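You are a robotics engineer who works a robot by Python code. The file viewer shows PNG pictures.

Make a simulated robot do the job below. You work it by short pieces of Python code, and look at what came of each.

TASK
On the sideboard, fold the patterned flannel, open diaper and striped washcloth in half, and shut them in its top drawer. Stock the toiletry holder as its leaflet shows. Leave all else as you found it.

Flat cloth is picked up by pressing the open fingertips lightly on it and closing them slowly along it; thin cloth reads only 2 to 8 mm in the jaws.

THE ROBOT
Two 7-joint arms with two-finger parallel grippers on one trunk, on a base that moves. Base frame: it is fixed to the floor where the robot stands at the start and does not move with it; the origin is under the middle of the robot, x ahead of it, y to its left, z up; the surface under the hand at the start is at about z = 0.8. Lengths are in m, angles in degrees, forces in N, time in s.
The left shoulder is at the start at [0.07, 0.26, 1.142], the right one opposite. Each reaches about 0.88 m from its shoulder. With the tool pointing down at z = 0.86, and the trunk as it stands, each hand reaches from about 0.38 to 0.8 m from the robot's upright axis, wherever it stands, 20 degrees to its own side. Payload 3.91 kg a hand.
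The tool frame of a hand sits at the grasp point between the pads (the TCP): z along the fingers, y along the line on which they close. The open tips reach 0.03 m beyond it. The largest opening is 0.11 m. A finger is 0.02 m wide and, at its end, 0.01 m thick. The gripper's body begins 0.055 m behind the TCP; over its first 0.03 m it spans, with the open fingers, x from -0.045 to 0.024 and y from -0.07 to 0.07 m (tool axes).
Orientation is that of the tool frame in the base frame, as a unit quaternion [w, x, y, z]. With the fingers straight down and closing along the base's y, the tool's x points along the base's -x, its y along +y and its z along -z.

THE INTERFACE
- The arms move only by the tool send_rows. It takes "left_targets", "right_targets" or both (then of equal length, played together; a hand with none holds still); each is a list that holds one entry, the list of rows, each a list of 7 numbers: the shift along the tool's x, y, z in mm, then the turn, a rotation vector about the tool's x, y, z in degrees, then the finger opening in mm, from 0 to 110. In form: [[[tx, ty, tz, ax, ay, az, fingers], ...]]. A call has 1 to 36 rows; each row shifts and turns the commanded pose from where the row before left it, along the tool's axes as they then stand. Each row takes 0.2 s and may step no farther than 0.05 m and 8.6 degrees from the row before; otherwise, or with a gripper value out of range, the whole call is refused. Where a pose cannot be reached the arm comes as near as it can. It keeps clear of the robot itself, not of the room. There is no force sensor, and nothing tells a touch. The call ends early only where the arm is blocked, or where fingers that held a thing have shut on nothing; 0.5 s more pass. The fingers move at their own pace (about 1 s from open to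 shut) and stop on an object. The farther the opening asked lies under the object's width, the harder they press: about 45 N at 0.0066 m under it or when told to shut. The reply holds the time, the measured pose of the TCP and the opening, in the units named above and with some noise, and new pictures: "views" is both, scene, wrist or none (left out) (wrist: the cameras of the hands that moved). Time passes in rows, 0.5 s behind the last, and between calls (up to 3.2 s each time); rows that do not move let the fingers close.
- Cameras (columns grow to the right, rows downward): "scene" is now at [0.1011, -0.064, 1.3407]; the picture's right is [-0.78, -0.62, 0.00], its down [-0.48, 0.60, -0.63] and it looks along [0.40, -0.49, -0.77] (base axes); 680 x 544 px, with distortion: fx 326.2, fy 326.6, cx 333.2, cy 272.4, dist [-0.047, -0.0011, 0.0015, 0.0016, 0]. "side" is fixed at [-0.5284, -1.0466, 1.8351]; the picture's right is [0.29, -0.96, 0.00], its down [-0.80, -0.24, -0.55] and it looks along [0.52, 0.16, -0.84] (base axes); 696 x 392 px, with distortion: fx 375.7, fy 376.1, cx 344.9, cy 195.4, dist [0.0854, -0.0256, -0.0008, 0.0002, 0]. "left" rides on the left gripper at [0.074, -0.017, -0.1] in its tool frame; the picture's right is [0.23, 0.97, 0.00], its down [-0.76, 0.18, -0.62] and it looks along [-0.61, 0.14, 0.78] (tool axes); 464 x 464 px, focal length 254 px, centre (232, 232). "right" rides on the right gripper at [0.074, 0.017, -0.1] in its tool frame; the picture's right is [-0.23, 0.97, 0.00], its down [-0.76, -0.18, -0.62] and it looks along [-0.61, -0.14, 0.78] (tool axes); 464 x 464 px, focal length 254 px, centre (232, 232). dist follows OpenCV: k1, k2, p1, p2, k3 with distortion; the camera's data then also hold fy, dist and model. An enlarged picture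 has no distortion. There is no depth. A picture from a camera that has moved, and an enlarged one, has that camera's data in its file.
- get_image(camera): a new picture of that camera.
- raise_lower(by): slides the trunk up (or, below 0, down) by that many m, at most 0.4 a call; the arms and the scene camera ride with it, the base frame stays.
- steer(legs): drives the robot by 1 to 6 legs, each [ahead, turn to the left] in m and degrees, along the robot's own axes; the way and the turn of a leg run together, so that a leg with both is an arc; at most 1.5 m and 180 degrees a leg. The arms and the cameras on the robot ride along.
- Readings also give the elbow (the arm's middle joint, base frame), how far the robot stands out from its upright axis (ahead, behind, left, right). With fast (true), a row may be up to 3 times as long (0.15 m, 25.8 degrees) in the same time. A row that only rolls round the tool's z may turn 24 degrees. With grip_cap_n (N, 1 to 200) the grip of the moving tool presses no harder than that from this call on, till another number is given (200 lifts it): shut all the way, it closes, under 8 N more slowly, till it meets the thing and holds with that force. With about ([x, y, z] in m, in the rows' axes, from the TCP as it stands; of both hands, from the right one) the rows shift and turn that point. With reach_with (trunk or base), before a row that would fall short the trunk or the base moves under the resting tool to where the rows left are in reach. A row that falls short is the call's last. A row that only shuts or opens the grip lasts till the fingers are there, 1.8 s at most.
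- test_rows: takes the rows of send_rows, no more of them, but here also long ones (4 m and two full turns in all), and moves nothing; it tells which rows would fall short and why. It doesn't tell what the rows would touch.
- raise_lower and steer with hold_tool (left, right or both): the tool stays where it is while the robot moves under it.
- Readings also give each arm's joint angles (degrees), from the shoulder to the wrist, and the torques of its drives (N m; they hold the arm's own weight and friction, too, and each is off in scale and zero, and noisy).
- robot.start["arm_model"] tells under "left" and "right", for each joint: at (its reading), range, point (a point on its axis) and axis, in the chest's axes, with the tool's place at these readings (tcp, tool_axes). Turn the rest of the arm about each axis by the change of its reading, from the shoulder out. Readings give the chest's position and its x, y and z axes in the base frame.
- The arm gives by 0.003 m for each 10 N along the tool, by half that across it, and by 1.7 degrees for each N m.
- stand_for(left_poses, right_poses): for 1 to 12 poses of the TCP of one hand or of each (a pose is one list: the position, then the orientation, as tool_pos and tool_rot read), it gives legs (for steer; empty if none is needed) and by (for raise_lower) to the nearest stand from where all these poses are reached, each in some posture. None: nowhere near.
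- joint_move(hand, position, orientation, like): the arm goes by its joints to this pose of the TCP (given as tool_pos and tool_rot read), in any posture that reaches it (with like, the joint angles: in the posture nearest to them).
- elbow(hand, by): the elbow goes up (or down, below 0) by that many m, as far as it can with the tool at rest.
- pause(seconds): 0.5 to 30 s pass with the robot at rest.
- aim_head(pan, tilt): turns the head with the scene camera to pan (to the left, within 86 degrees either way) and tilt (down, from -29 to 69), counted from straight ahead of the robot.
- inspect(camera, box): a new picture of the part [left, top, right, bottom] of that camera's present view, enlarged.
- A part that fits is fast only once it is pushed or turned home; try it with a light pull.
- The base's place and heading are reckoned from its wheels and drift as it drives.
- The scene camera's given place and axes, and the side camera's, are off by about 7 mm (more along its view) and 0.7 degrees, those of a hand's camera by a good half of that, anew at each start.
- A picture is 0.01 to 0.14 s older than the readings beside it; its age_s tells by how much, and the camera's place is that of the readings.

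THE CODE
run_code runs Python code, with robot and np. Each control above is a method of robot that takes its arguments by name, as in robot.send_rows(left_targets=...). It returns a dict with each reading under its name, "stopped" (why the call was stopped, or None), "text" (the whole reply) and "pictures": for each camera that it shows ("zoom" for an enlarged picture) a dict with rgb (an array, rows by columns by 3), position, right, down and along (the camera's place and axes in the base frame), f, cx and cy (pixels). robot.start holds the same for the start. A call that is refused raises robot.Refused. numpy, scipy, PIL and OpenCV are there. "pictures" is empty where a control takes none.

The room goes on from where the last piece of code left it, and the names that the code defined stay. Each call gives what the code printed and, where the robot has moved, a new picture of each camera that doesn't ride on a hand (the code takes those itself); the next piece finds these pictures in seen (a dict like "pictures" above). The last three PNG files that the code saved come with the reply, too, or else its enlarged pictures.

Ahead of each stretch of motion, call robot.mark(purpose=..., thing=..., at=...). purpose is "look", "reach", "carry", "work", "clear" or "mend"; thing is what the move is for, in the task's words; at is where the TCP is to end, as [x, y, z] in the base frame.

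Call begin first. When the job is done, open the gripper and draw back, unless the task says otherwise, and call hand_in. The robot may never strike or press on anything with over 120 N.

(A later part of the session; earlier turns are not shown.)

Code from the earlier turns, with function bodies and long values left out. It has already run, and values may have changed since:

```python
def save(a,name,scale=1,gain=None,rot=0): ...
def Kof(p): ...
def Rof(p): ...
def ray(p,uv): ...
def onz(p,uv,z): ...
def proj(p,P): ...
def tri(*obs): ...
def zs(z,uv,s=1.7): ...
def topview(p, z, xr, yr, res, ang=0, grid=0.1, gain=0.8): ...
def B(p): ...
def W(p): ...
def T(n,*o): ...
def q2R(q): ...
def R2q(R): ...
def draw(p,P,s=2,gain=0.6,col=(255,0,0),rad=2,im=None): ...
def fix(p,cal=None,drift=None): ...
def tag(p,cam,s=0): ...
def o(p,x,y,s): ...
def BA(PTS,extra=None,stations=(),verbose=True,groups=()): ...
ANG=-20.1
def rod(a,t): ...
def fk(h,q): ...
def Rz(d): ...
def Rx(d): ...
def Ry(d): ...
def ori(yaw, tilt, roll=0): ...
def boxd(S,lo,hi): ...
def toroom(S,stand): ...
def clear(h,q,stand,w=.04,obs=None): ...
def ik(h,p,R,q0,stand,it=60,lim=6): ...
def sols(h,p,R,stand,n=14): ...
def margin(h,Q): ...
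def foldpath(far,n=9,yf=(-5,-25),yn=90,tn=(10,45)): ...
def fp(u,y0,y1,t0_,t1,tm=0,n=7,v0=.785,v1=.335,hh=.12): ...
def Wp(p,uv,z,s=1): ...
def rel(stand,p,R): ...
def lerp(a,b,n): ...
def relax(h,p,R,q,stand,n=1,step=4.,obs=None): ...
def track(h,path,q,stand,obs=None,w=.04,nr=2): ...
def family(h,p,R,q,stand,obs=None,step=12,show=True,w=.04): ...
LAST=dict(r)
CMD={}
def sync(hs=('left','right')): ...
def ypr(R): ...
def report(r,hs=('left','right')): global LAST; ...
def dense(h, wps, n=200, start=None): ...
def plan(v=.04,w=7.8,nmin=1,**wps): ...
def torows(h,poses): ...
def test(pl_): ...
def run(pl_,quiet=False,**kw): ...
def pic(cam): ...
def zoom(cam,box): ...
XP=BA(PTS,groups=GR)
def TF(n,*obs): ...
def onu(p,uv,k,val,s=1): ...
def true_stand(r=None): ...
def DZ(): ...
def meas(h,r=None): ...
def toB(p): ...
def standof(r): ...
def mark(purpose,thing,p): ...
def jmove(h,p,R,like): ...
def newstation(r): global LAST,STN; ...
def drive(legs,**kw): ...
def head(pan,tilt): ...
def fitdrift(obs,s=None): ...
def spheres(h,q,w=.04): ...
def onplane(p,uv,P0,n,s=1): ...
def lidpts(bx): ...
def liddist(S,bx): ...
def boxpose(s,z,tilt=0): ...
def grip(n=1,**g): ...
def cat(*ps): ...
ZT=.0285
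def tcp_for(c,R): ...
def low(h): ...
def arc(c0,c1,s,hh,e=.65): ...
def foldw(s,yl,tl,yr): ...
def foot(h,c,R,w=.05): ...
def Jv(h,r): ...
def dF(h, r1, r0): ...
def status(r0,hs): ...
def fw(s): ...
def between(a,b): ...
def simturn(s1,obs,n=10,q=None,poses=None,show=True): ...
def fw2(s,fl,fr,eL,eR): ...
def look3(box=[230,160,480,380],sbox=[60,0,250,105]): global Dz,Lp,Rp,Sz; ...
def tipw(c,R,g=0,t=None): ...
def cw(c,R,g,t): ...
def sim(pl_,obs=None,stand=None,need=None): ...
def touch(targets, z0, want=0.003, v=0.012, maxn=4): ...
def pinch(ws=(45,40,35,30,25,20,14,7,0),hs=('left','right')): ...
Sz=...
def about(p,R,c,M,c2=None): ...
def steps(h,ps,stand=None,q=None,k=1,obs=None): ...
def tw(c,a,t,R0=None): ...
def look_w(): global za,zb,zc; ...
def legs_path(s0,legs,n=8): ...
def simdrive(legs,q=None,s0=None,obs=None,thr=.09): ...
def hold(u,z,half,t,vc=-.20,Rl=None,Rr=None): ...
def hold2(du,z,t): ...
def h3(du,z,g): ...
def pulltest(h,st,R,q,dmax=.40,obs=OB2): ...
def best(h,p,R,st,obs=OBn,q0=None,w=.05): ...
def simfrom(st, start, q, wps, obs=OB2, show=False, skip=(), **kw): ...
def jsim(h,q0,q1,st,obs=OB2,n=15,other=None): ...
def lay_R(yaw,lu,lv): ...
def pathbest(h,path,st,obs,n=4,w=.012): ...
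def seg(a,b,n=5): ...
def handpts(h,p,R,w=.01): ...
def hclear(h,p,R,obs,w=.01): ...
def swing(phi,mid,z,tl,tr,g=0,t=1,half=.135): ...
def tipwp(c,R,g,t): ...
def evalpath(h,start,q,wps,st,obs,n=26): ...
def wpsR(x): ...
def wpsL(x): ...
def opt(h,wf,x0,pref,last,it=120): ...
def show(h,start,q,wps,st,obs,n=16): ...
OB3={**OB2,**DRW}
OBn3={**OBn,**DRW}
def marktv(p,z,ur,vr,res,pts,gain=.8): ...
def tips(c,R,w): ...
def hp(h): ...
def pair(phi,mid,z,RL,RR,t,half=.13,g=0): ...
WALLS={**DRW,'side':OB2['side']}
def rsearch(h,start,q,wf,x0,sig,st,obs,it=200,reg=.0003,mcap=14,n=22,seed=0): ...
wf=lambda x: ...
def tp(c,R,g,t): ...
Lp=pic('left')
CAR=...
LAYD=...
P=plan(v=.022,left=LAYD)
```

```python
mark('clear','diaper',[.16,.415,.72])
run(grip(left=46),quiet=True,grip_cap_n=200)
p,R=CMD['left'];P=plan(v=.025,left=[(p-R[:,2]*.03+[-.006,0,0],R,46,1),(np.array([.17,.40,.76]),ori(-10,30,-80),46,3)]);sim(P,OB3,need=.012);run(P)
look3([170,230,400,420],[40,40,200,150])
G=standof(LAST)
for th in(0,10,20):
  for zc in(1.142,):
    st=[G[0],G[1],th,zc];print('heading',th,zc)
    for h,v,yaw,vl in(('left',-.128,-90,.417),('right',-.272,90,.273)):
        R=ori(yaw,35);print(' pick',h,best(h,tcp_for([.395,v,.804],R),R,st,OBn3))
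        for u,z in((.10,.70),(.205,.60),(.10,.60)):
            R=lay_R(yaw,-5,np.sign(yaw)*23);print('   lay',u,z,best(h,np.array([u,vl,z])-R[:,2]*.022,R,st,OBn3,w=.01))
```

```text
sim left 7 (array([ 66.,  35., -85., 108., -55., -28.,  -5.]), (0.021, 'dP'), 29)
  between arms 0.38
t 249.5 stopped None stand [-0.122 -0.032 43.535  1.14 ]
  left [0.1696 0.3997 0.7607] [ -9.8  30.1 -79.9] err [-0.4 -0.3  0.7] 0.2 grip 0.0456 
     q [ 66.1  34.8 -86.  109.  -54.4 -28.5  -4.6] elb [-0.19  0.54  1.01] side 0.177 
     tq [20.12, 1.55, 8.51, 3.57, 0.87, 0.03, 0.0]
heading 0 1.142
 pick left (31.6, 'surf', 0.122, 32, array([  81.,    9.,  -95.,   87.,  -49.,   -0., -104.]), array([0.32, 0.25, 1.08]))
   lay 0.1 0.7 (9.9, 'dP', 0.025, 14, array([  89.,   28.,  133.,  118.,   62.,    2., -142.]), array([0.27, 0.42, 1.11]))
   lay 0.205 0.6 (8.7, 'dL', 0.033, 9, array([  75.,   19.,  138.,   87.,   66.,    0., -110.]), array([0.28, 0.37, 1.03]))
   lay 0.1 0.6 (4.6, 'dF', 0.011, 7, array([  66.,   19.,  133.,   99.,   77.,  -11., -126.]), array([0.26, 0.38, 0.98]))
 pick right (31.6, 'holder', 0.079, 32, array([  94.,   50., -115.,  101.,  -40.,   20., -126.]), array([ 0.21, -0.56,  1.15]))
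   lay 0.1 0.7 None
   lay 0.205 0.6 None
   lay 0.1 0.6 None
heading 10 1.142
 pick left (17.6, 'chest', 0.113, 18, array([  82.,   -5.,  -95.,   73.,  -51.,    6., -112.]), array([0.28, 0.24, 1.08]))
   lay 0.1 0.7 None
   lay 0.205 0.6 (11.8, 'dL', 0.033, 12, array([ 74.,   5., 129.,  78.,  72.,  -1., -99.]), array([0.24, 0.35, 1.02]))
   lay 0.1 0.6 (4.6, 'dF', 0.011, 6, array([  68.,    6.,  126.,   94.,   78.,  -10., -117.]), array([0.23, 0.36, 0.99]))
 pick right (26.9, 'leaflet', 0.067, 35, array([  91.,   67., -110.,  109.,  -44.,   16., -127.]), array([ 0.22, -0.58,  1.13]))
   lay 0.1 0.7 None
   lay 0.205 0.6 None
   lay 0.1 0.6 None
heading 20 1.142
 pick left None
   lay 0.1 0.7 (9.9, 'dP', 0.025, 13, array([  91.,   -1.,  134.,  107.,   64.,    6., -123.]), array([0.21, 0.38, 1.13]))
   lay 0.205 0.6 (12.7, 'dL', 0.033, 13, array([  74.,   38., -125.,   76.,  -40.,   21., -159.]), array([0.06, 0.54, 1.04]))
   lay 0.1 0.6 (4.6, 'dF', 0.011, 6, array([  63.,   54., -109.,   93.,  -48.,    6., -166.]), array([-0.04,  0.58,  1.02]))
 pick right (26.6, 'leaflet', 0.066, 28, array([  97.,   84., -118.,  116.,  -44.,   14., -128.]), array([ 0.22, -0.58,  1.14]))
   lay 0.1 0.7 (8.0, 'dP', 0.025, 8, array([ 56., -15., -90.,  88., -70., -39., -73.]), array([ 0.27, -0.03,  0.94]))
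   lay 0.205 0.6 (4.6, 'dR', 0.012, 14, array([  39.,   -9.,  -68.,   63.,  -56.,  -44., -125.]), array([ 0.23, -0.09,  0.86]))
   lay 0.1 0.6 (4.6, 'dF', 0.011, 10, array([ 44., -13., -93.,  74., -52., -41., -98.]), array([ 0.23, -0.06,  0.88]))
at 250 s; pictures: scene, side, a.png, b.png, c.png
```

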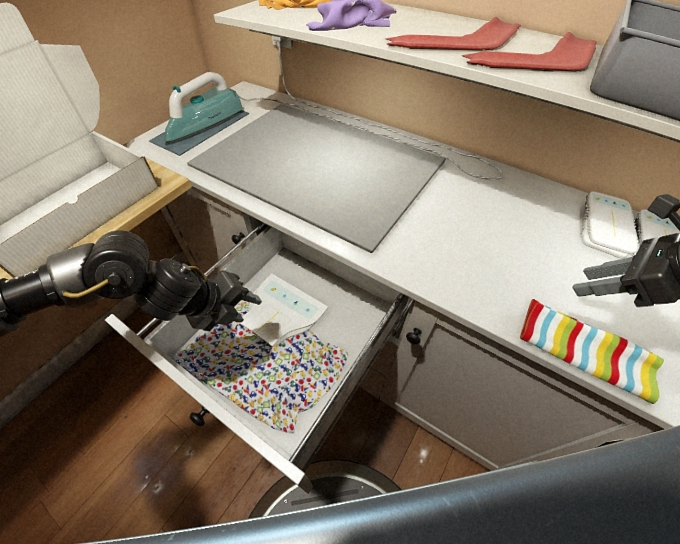

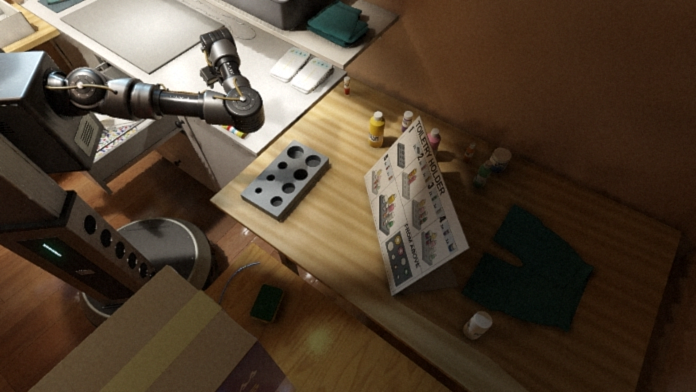

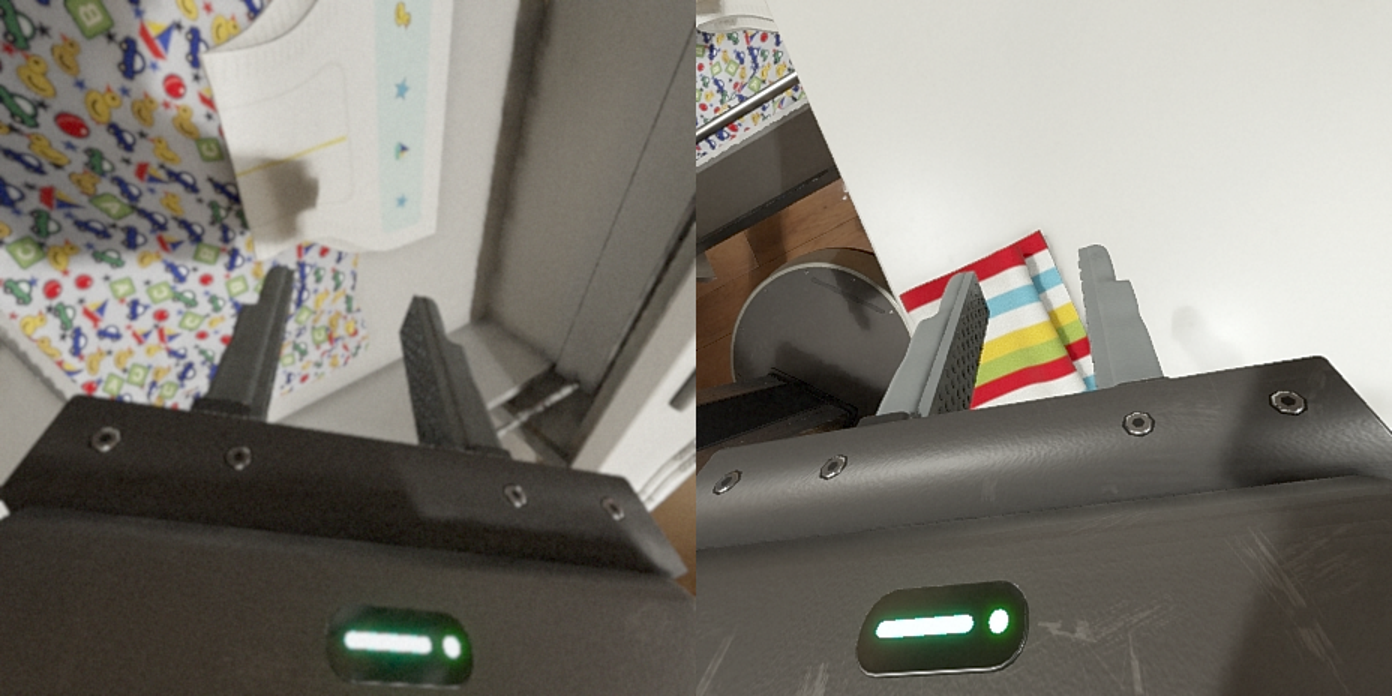

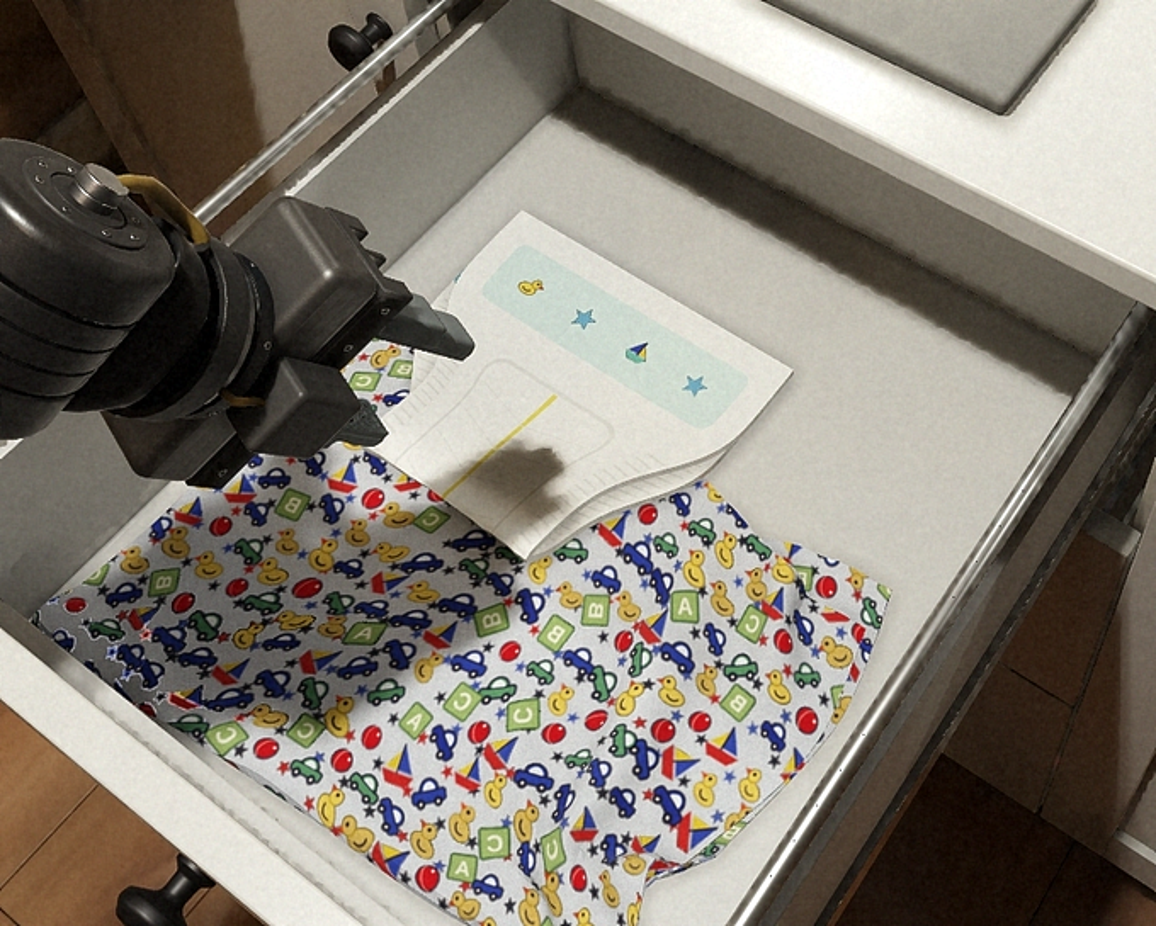

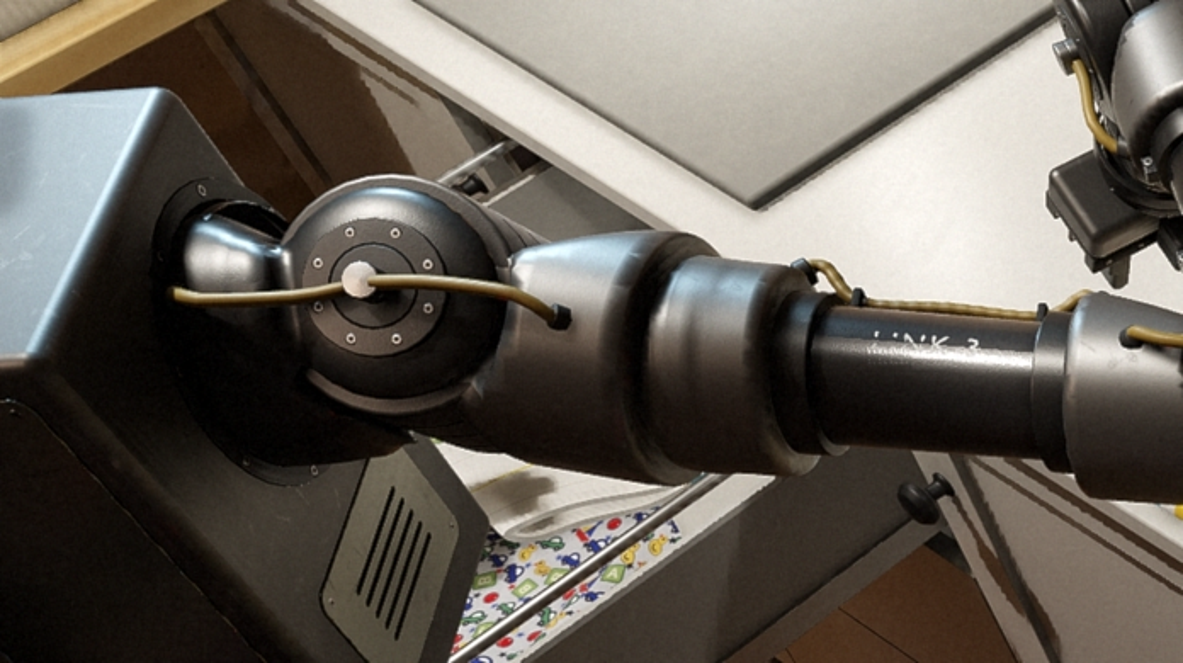

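```python
G=standof(LAST);qL=np.array(LAST['left_joint angles']);qR=np.array(LAST['right_joint angles'])
pl_,Rl_=rel(G,(.45,-.08,.905),ori(-90,35));pr_,Rr_=rel(G,(.45,-.255,.905),ori(90,35));print(pl_,pr_)
wL=[(np.array([.21,.36,.87]),ori(-25,30,-45),40,2),(pl_,Rl_,34,5)];wR=[(pr_,Rr_,34,5)]
r=simfrom(G,{},{'left':qL,'right':qR},dict(left=wL,right=wR),obs=OB3,show=True)
simdrive([[0,-44]],q=r[1],obs=OB3,thr=.12)
st=[G[0],G[1],0,G[3]]
start={'left':(*rel(st,(.45,-.08,.905),ori(-90,35)),34),'right':(*rel(st,(.45,-.255,.905),ori(90,35)),34)}
r2=simfrom(st,start,r[1],dict(left=[cw([.392,-.128,.804],ori(-90,35),30,1)],right=[cw([.392,-.272,.804],ori(90,35),30,1)]),obs=OBn3,show=True)
st2={h:(*r2[0][h][-1][:2],0) for h in r2[0]}
r3=simfrom(st,st2,r2[1],dict(left=[tipwp((.40,-.128,.87),ori(-90,35),0,1),tipwp((.335,-.06,.945),ori(-90,32),0,2.5)],right=[tipwp((.40,-.272,.87),ori(90,35),0,1),tipwp((.335,-.204,.945),ori(90,32),0,2.5)]),obs=OBn3,show=True)
simdrive([[0,44]],q=r3[1],s0=st,obs=OB3,thr=.12)
st4=[G[0],G[1],44,G[3]];M=Rz(44);c0=np.array([G[0],G[1],0])
st3={h:(*about(*r3[0][h][-1][:2],c0,M),0) for h in r3[0]};print(st3['left'][0],st3['right'][0])
def pw(phi,mid,z,lu,t,tl=24,tr=24,half=.072,g=0):
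    Z_=Rz(phi+90);return pair(phi,mid,z,Z_@lay_R(-90,lu,-tl),Z_@lay_R(90,lu,tr),t,half,g)
for phi in(-90,-75):
  WL=[pw((phi-46)/2,(.22,.28),.88,5,1.5,28,28),pw(phi,(.195,.34),.76,3,3.5),pw(phi,(.195,.34),.69,0,4.5),pw(phi,(.10,.34),.60,-8,6.5)]
  r4=simfrom(st4,st3,r3[1],dict(left=[x[0] for x in WL],right=[x[1] for x in WL]),obs=OB3,show=True)
```

```text
[0.2594 0.22   0.905 ] [0.3799 0.0931 0.905 ]
   left 16 [ 87.  12. -88. 107. -57.  -5. -88.] (0.06, 'dP') m 21 elb [-0.01  0.5   1.12]
   right 16 [ 110.   58. -123.  119.  -40.   19. -116.] (0.058, 'shelf') m 13 elb [ 0.48 -0.25  1.2 ]
   between 0.108
end [-0.122 -0.032 -0.465  1.14 ] {('left', 'side'): 0.118, ('right', 'side'): 0.118, ('right', 'shelf'): 0.058, ('right', 'planter'): 0.07, ('right', 'leaflet'): 0.081}
   left 4 [  81.    9.  -93.   88.  -51.   -1. -104.] (0.065, 'sidelow') m 28 elb [0.32 0.26 1.08]
   right 4 [  99.   49. -124.  102.  -33.   21. -123.] (0.065, 'sidelow') m 23 elb [ 0.22 -0.56  1.16]
   between 0.094
   left 6 [ 94.  20. -84. 113. -63.   3. -84.] (0.083, 'sidelow') m 21 elb [0.31 0.33 1.17]
   right 6 [ 115.   48. -117.  122.  -43.   18. -100.] (0.083, 'sidelow') m 22 elb [ 0.2  -0.55  1.24]
   between 0.086
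end [-0.122 -0.032 44.     1.14 ] {('right', 'shelf'): 0.066, ('right', 'planter'): 0.071}
[0.2181 0.2737 0.9637] [0.3344 0.1533 0.9637]
   left 14 [  74.   14. -126.   65.  -51.   26. -170.] (0.017, 'dF') m 2 elb [-0.04  0.5   1.02]
   right 14 [  70.   -0. -129.   98.  -28.  -36.  -54.] (0.005, 'dR') m 10 elb [0.34 0.09 0.99]
   between 0.039
   left 13 [  69.   24. -112.   73.  -55.   15. -161.] (-0.009, 'dF') m 11 elb [-0.1   0.52  1.  ]
   right 13 [  69.    4. -125.   95.  -27.  -25.  -75.] (0.011, 'dR') m 14 elb [0.36 0.07 0.99]
   between 0.039
at 250 s; pictures: none, as the robot has not moved
```

```python
mark('reach','striped washcloth',[.39,-.2,.83])
P=plan(left=wL,right=wR);sim(P,OB3,need=.03);run(P)
simdrive([[0,-43]],obs=OB3,thr=.1)
S=drive([[0,-43]])
names=['kL','kR','matNR','sbNR','shelf','balm']
Z1=zoom('scene',[150,200,450,440]);Z2=zoom('scene',[400,40,680,340])
save(draw(fix(Z1),[XP[n] for n in names],1.6,0.8,(255,0,0),3),'a.png');save(draw(fix(Z2),[XP[n] for n in names],1.6,0.9,(255,0,0),3),'b.png')
Lp=pic('left');Rp=pic('right');save(np.hstack([Lp['rgb'],Rp['rgb']]),'c.png',1.5,.8)
for Z in(Z1,Z2):print({n:(proj(fix(Z),XP[n])[0]*1.6).round() for n in names})
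```

```text
sim left 16 (array([ 87.,  12., -88., 107., -57.,  -5., -88.]), (0.06, 'dP'), 21)
sim right 16 (array([ 110.,   58., -123.,  119.,  -40.,   19., -116.]), (0.058, 'shelf'), 13)
  between arms 0.108
t 254.0 stopped None stand [-0.122 -0.032 43.535  1.14 ]
  left [0.2591 0.2196 0.9056] [-46.   35.1   0.4] err [-0.3 -0.4  0.6] 0.3 grip 0.0336 
     q [ 86.2  11.9 -87.9 107.1 -57.2  -5.8 -87.5] elb [-0.03  0.49  1.12] chest 0.155 
     tq [21.94, 0.08, 9.48, 0.7, 1.19, -0.02, -0.01]
  right [0.3807 0.0914 0.9061] [133.4  34.8  -0.2] err [ 0.8 -1.7  1.1] 0.2 grip 0.0353 
     q [ 109.4   58.4 -121.5  119.5  -41.3   18.6 -116. ] elb [ 0.46 -0.25  1.2 ] shelf 0.058 
     tq [17.11, -3.54, 7.88, -0.41, 1.03, 0.18, 0.07]
end [-0.122 -0.032  0.535  1.14 ] {('right', 'shelf'): 0.058, ('right', 'planter'): 0.07, ('right', 'leaflet'): 0.08}
t 256.5 stopped None stand [-0.122 -0.031 -1.565  1.14 ]
  left [ 0.3256 -0.1229  0.905 ] [-91.2  35.2   0.2] err [0. 0. 0.] 0.0 grip 0.0336 
     q [ 86.1  11.9 -87.9 107.1 -57.2  -5.9 -87.6] elb [0.31 0.26 1.12] side 0.119 
     tq [21.39, 0.2, 9.46, 1.03, 1.33, 0.02, -0.07]
  right [ 0.3209 -0.2995  0.9053] [88.4 34.8 -0.2] err [0. 0. 0.] 0.0 grip 0.0353 
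     q [ 109.3   58.4 -121.5  119.4  -41.3   18.5 -116.1] elb [ 0.13 -0.61  1.2 ] leaflet 0.081 
     tq [16.9, -3.8, 8.01, -0.1, 0.94, 0.22, 0.07]
{'kL': array([-606.,  682.]), 'kR': array([360., 511.]), 'matNR': array([ 10., 358.]), 'sbNR': array([1117.,  250.]), 'shelf': array([1486., -553.]), 'balm': array([ 998., -265.])}
{'kL': array([-904.,  998.]), 'kR': array([-180.,  870.]), 'matNR': array([-443.,  755.]), 'sbNR': array([387., 675.]), 'shelf': array([663.,  73.]), 'balm': array([297., 289.])}
at 257 s; pictures: scene, side, a.png, b.png, c.png
```

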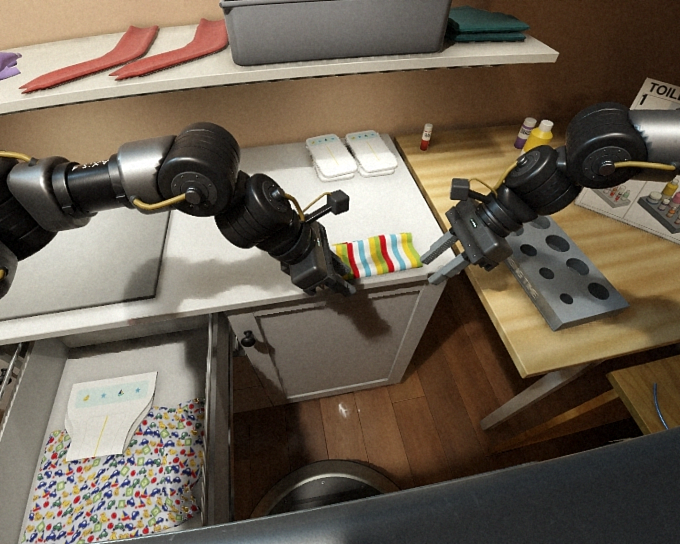

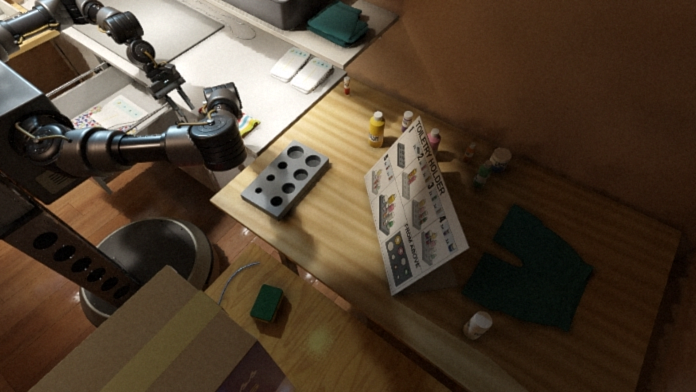

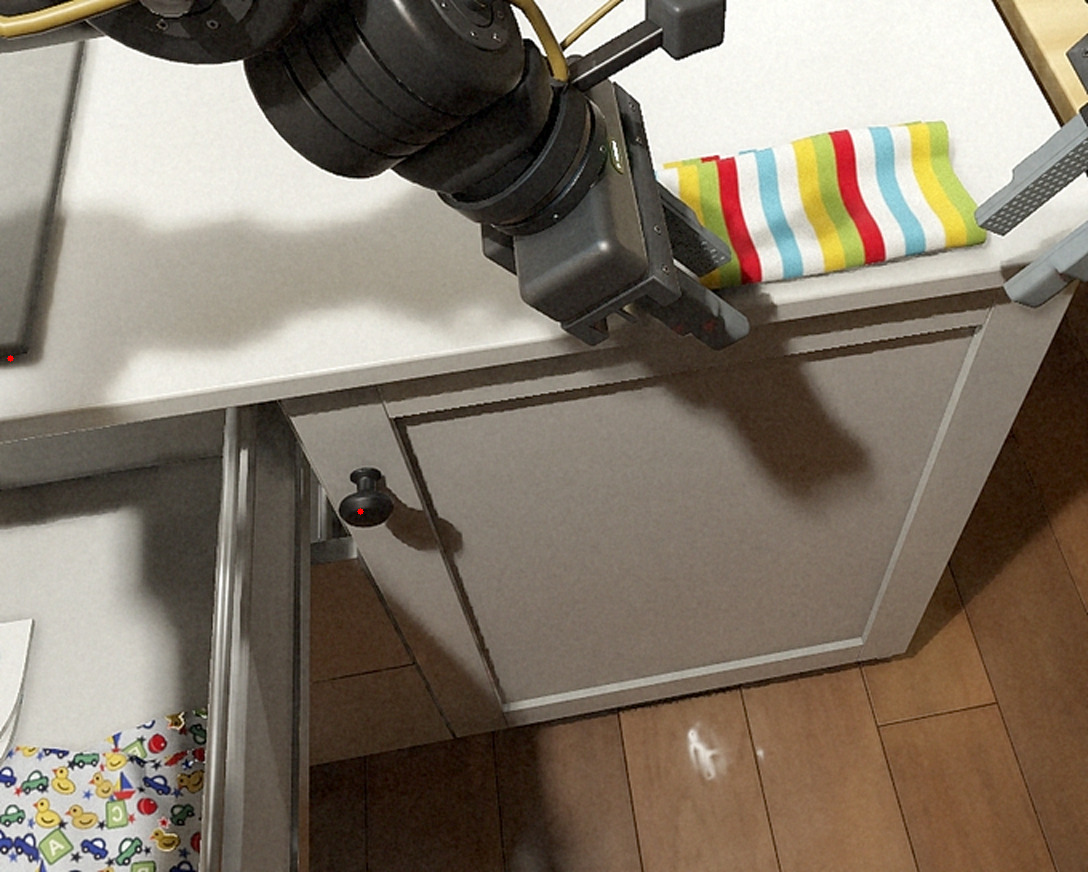

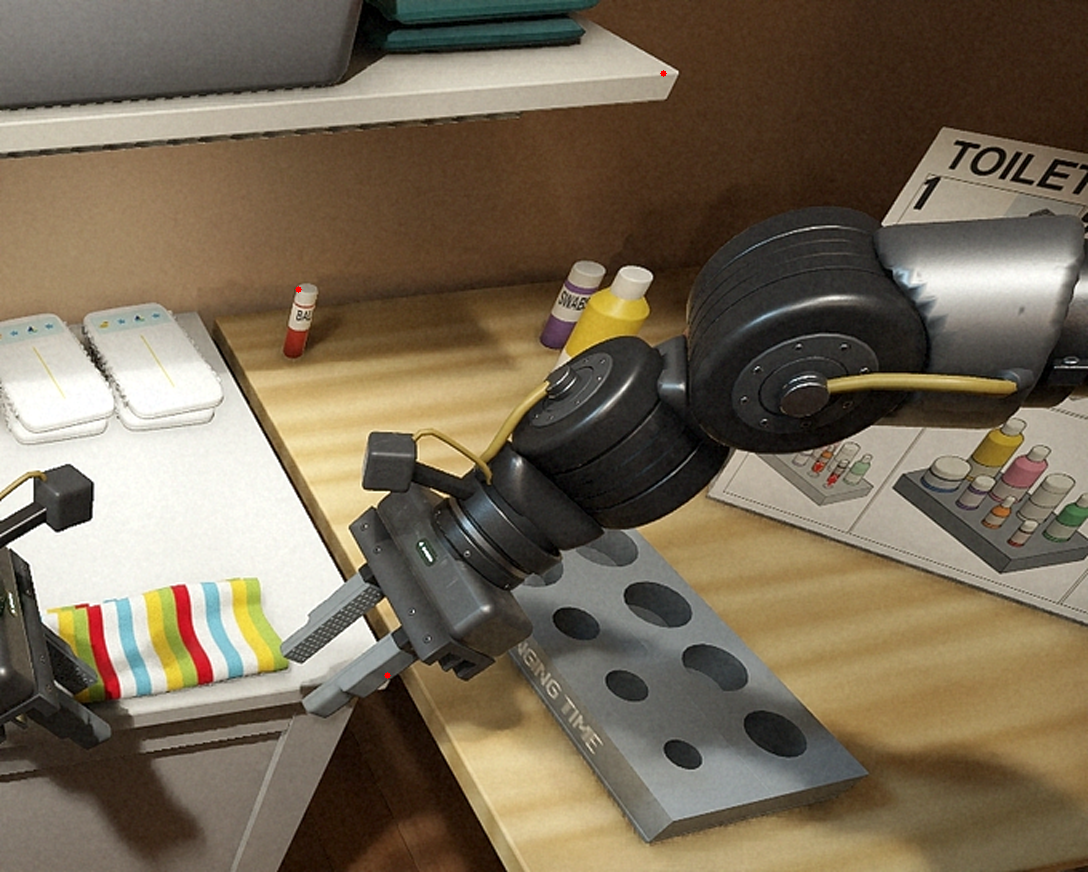

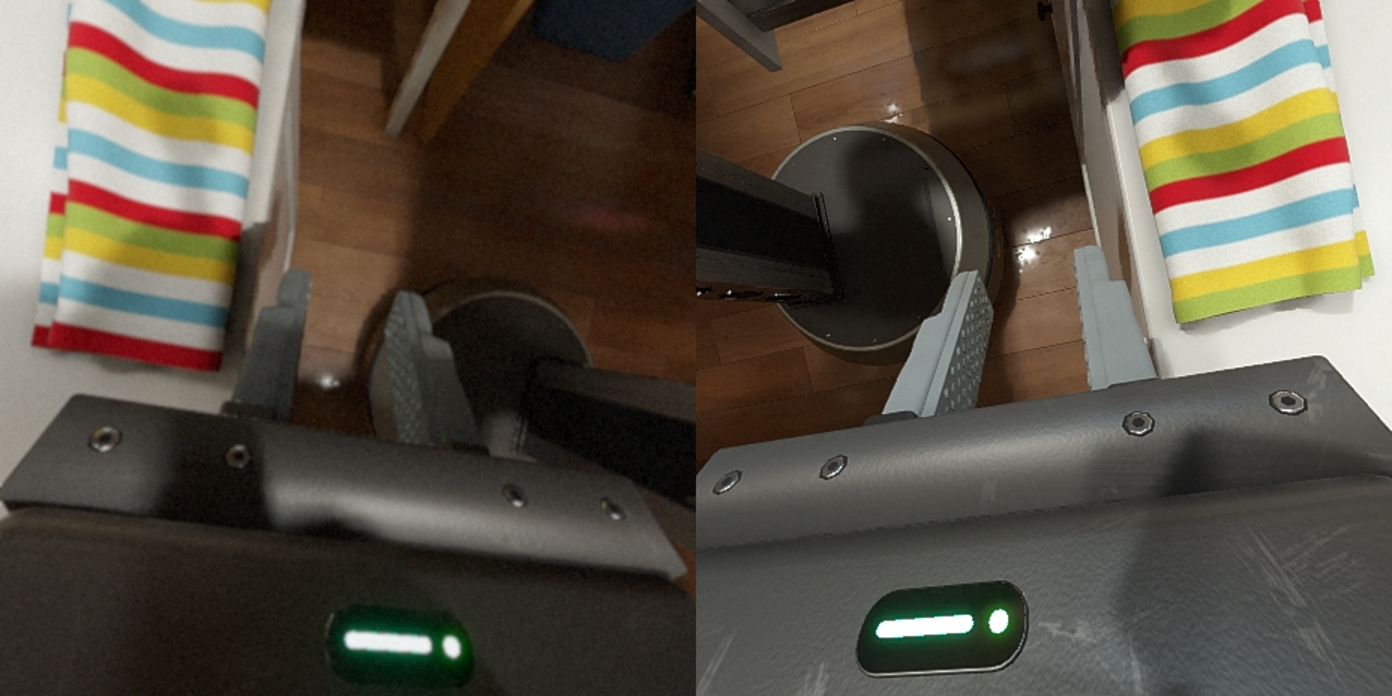

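```python
fitdrift([('kR',o(Z1,366,509,1.6)),('matNR',o(Z1,20,357,1.6)),('shelf',o(Z2,677,71,1.6)),('balm',o(Z2,307,289,1.6))])
a=topview(fix(Lp),.808,(.35,.51),(-.22,-.06),.00025,ANG,.02,.8);b_=topview(fix(Rp),.808,(.35,.51),(-.34,-.18),.00025,ANG,.02,.8)
save(np.hstack([a[:640,:640],b_[:640,:640]]),'a.png')
save(topview(fix(Z1),.808,(.35,.51),(-.34,-.06),.00025,ANG,.02,.8),'b.png')
```

```text
drift [0.0226 0.0008] 0.06477060439341616 res [ 1.   0.8 -0.1 -1.3 -0.6  2.7 -0.3  0.8] stand [-0.121 -0.03  -1.135  1.14 ]
at 257 s; pictures: a.png, b.png
```

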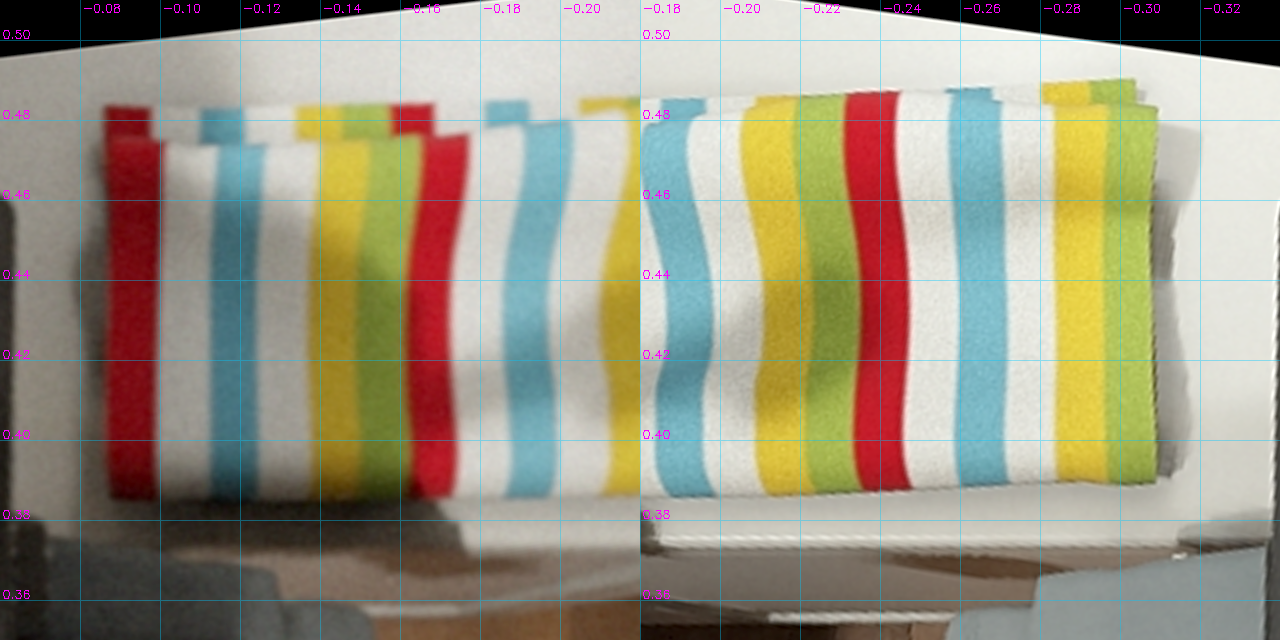

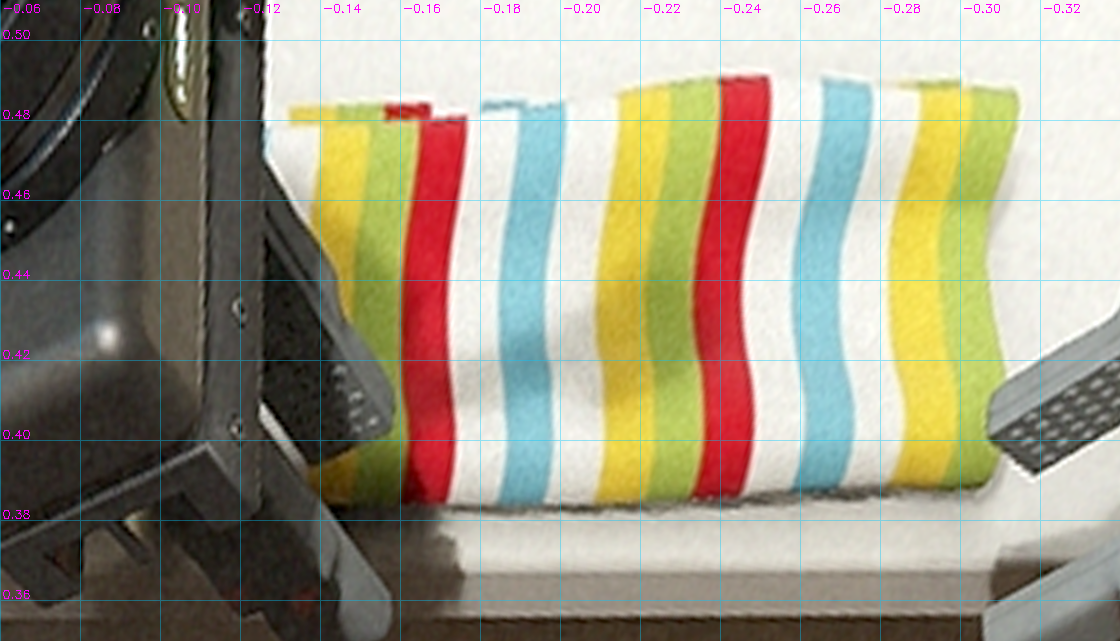

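```python
RLw=Ry(-3.5)@ori(-89,35);RRw=Ry(-3.5)@ori(91,35)
print((RLw@[0,1,0]).round(3),(RRw@[0,1,0]).round(3))
cLw=np.array([.3955,-.118,.804]);cRw=np.array([.3985,-.278,.804])
P=plan(v=.025,left=[cw(cLw+[-.008,0,.04],RLw,36,1),cw(cLw+[0,0,.008],RLw,36,2)],right=[cw(cRw+[-.008,0,.04],RRw,36,1),cw(cRw+[0,0,.008],RRw,36,2)]);sim(P,OBn3,need=.03)
for h,R in(('left',RLw),('right',RRw)):print([(cLw+R[:,1]*s*.023).round(4) for s in(-1,1)])
run(P,quiet=True)
zc=touch({'left':(cLw[:2],RLw,36),'right':(cRw[:2],RRw,36)},.802);print(zc)
look3([290,190,470,320],[170,70,290,150])
```

```text
[-0.998 -0.017 -0.061] [0.998 0.017 0.061]
sim left 6 (array([  81.,   12.,  -92.,   93.,  -51.,   -7., -103.]), (0.072, 'sidelow'), 27)
sim right 6 (array([  99.,   49., -123.,  102.,  -34.,   20., -126.]), (0.072, 'sidelow'), 24)
  between arms 0.109
[array([ 0.4185, -0.1176,  0.8054]), array([ 0.3725, -0.1184,  0.8026])]
[array([ 0.3725, -0.1184,  0.8026]), array([ 0.4185, -0.1176,  0.8054])]
  left tip [ 0.3953 -0.118   0.8046] err [-0.3  0.1  2.5] dF [-0.4  2.2  6.5] grip 0.0365
  right tip [ 0.3989 -0.2784  0.8047] err [ 0.2 -0.4  2.7] dF [0.7 0.6 3.3] grip 0.0353
{'left': np.float64(0.8045253621626838), 'right': np.float64(0.8047069365902073)}
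at 259 s; pictures: scene, side, a.png, b.png, c.png
```

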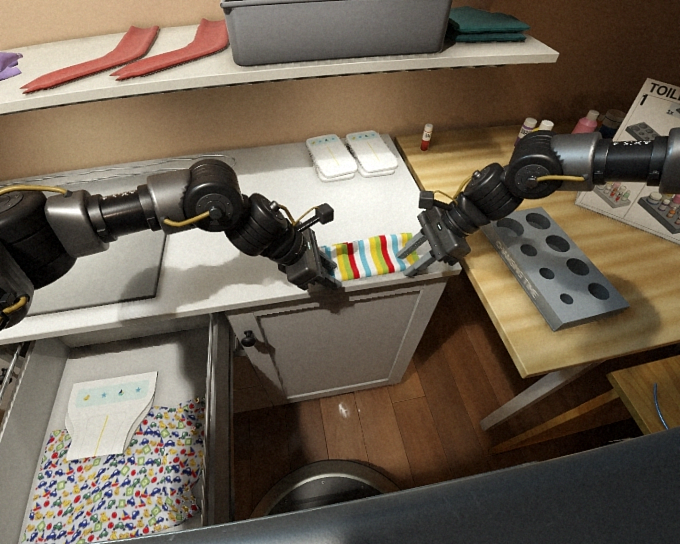

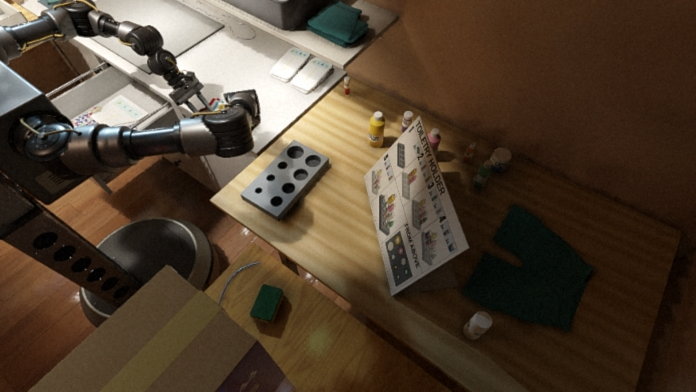

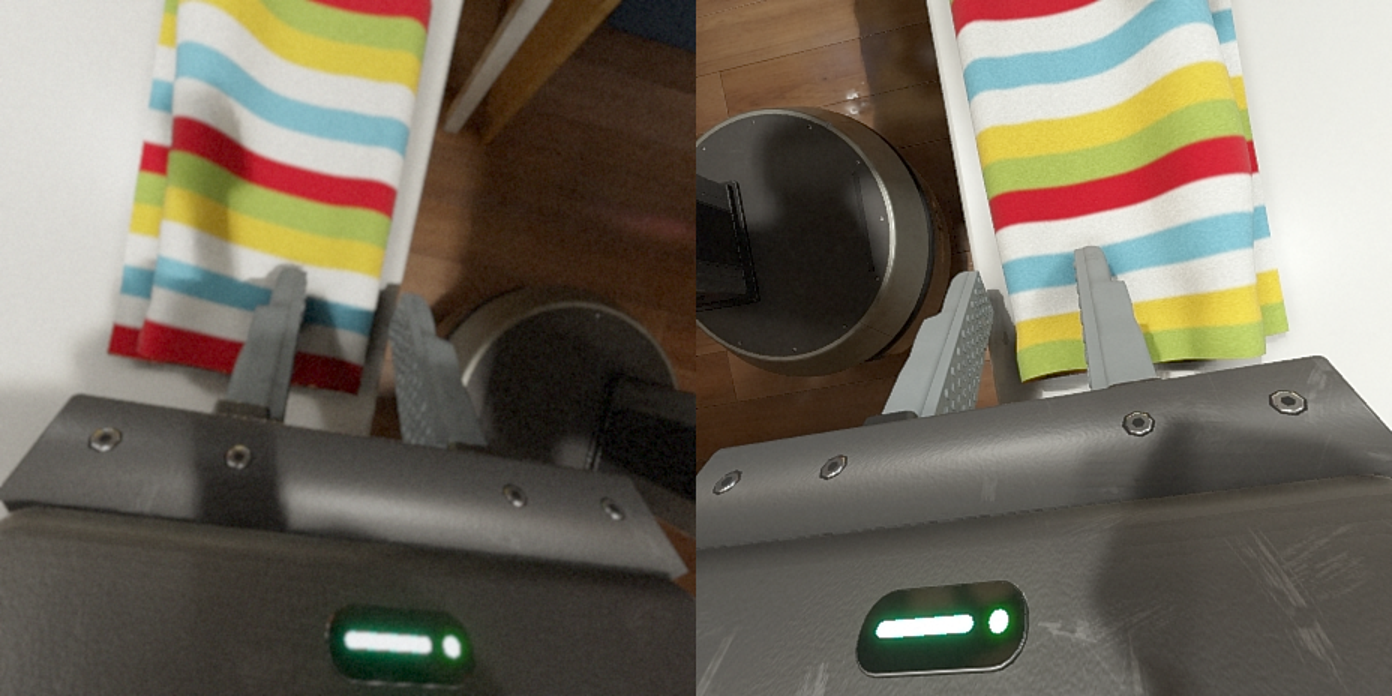

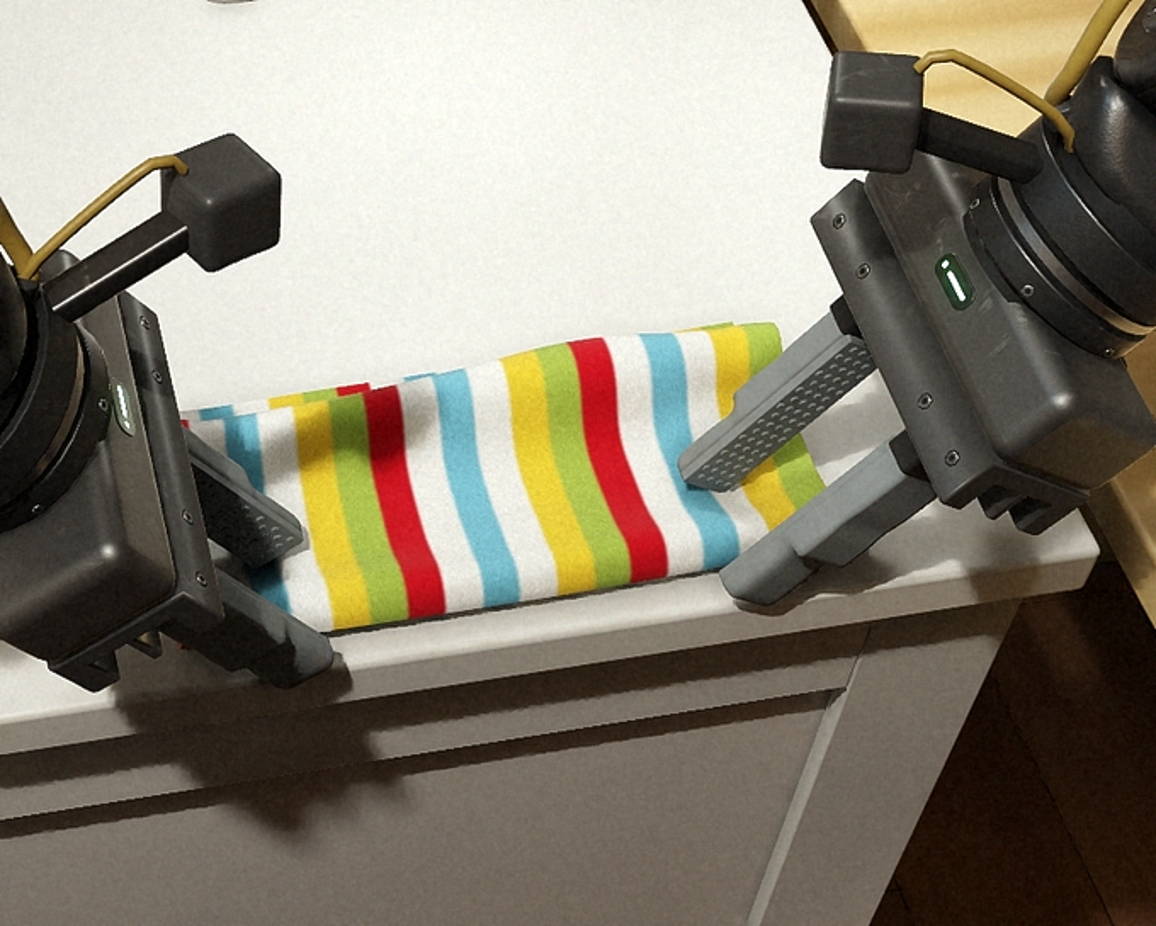

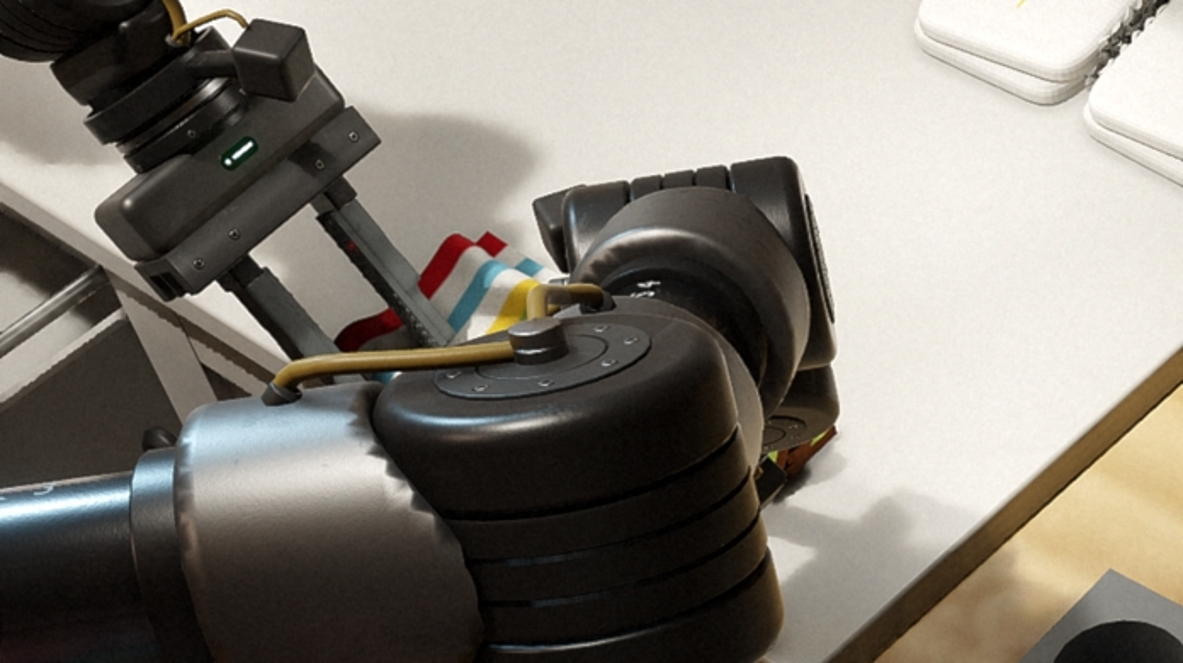

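```python
pinch(ws=(31,26,21,15,8,0))
look3([290,190,470,320],[170,70,290,150])
```

```text
left tip [ 0.3956 -0.1182  0.8055] err [-0.1 -0.1  3.4] dF [ 1.5 -2.2  0.3] grip 0.0067
  right tip [ 0.3993 -0.2777  0.8052] err [0.4 0.1 3.1] dF [0.8 1.2 2.2] grip 0.0084
at 271 s; pictures: scene, side, a.png, b.png, c.png
```

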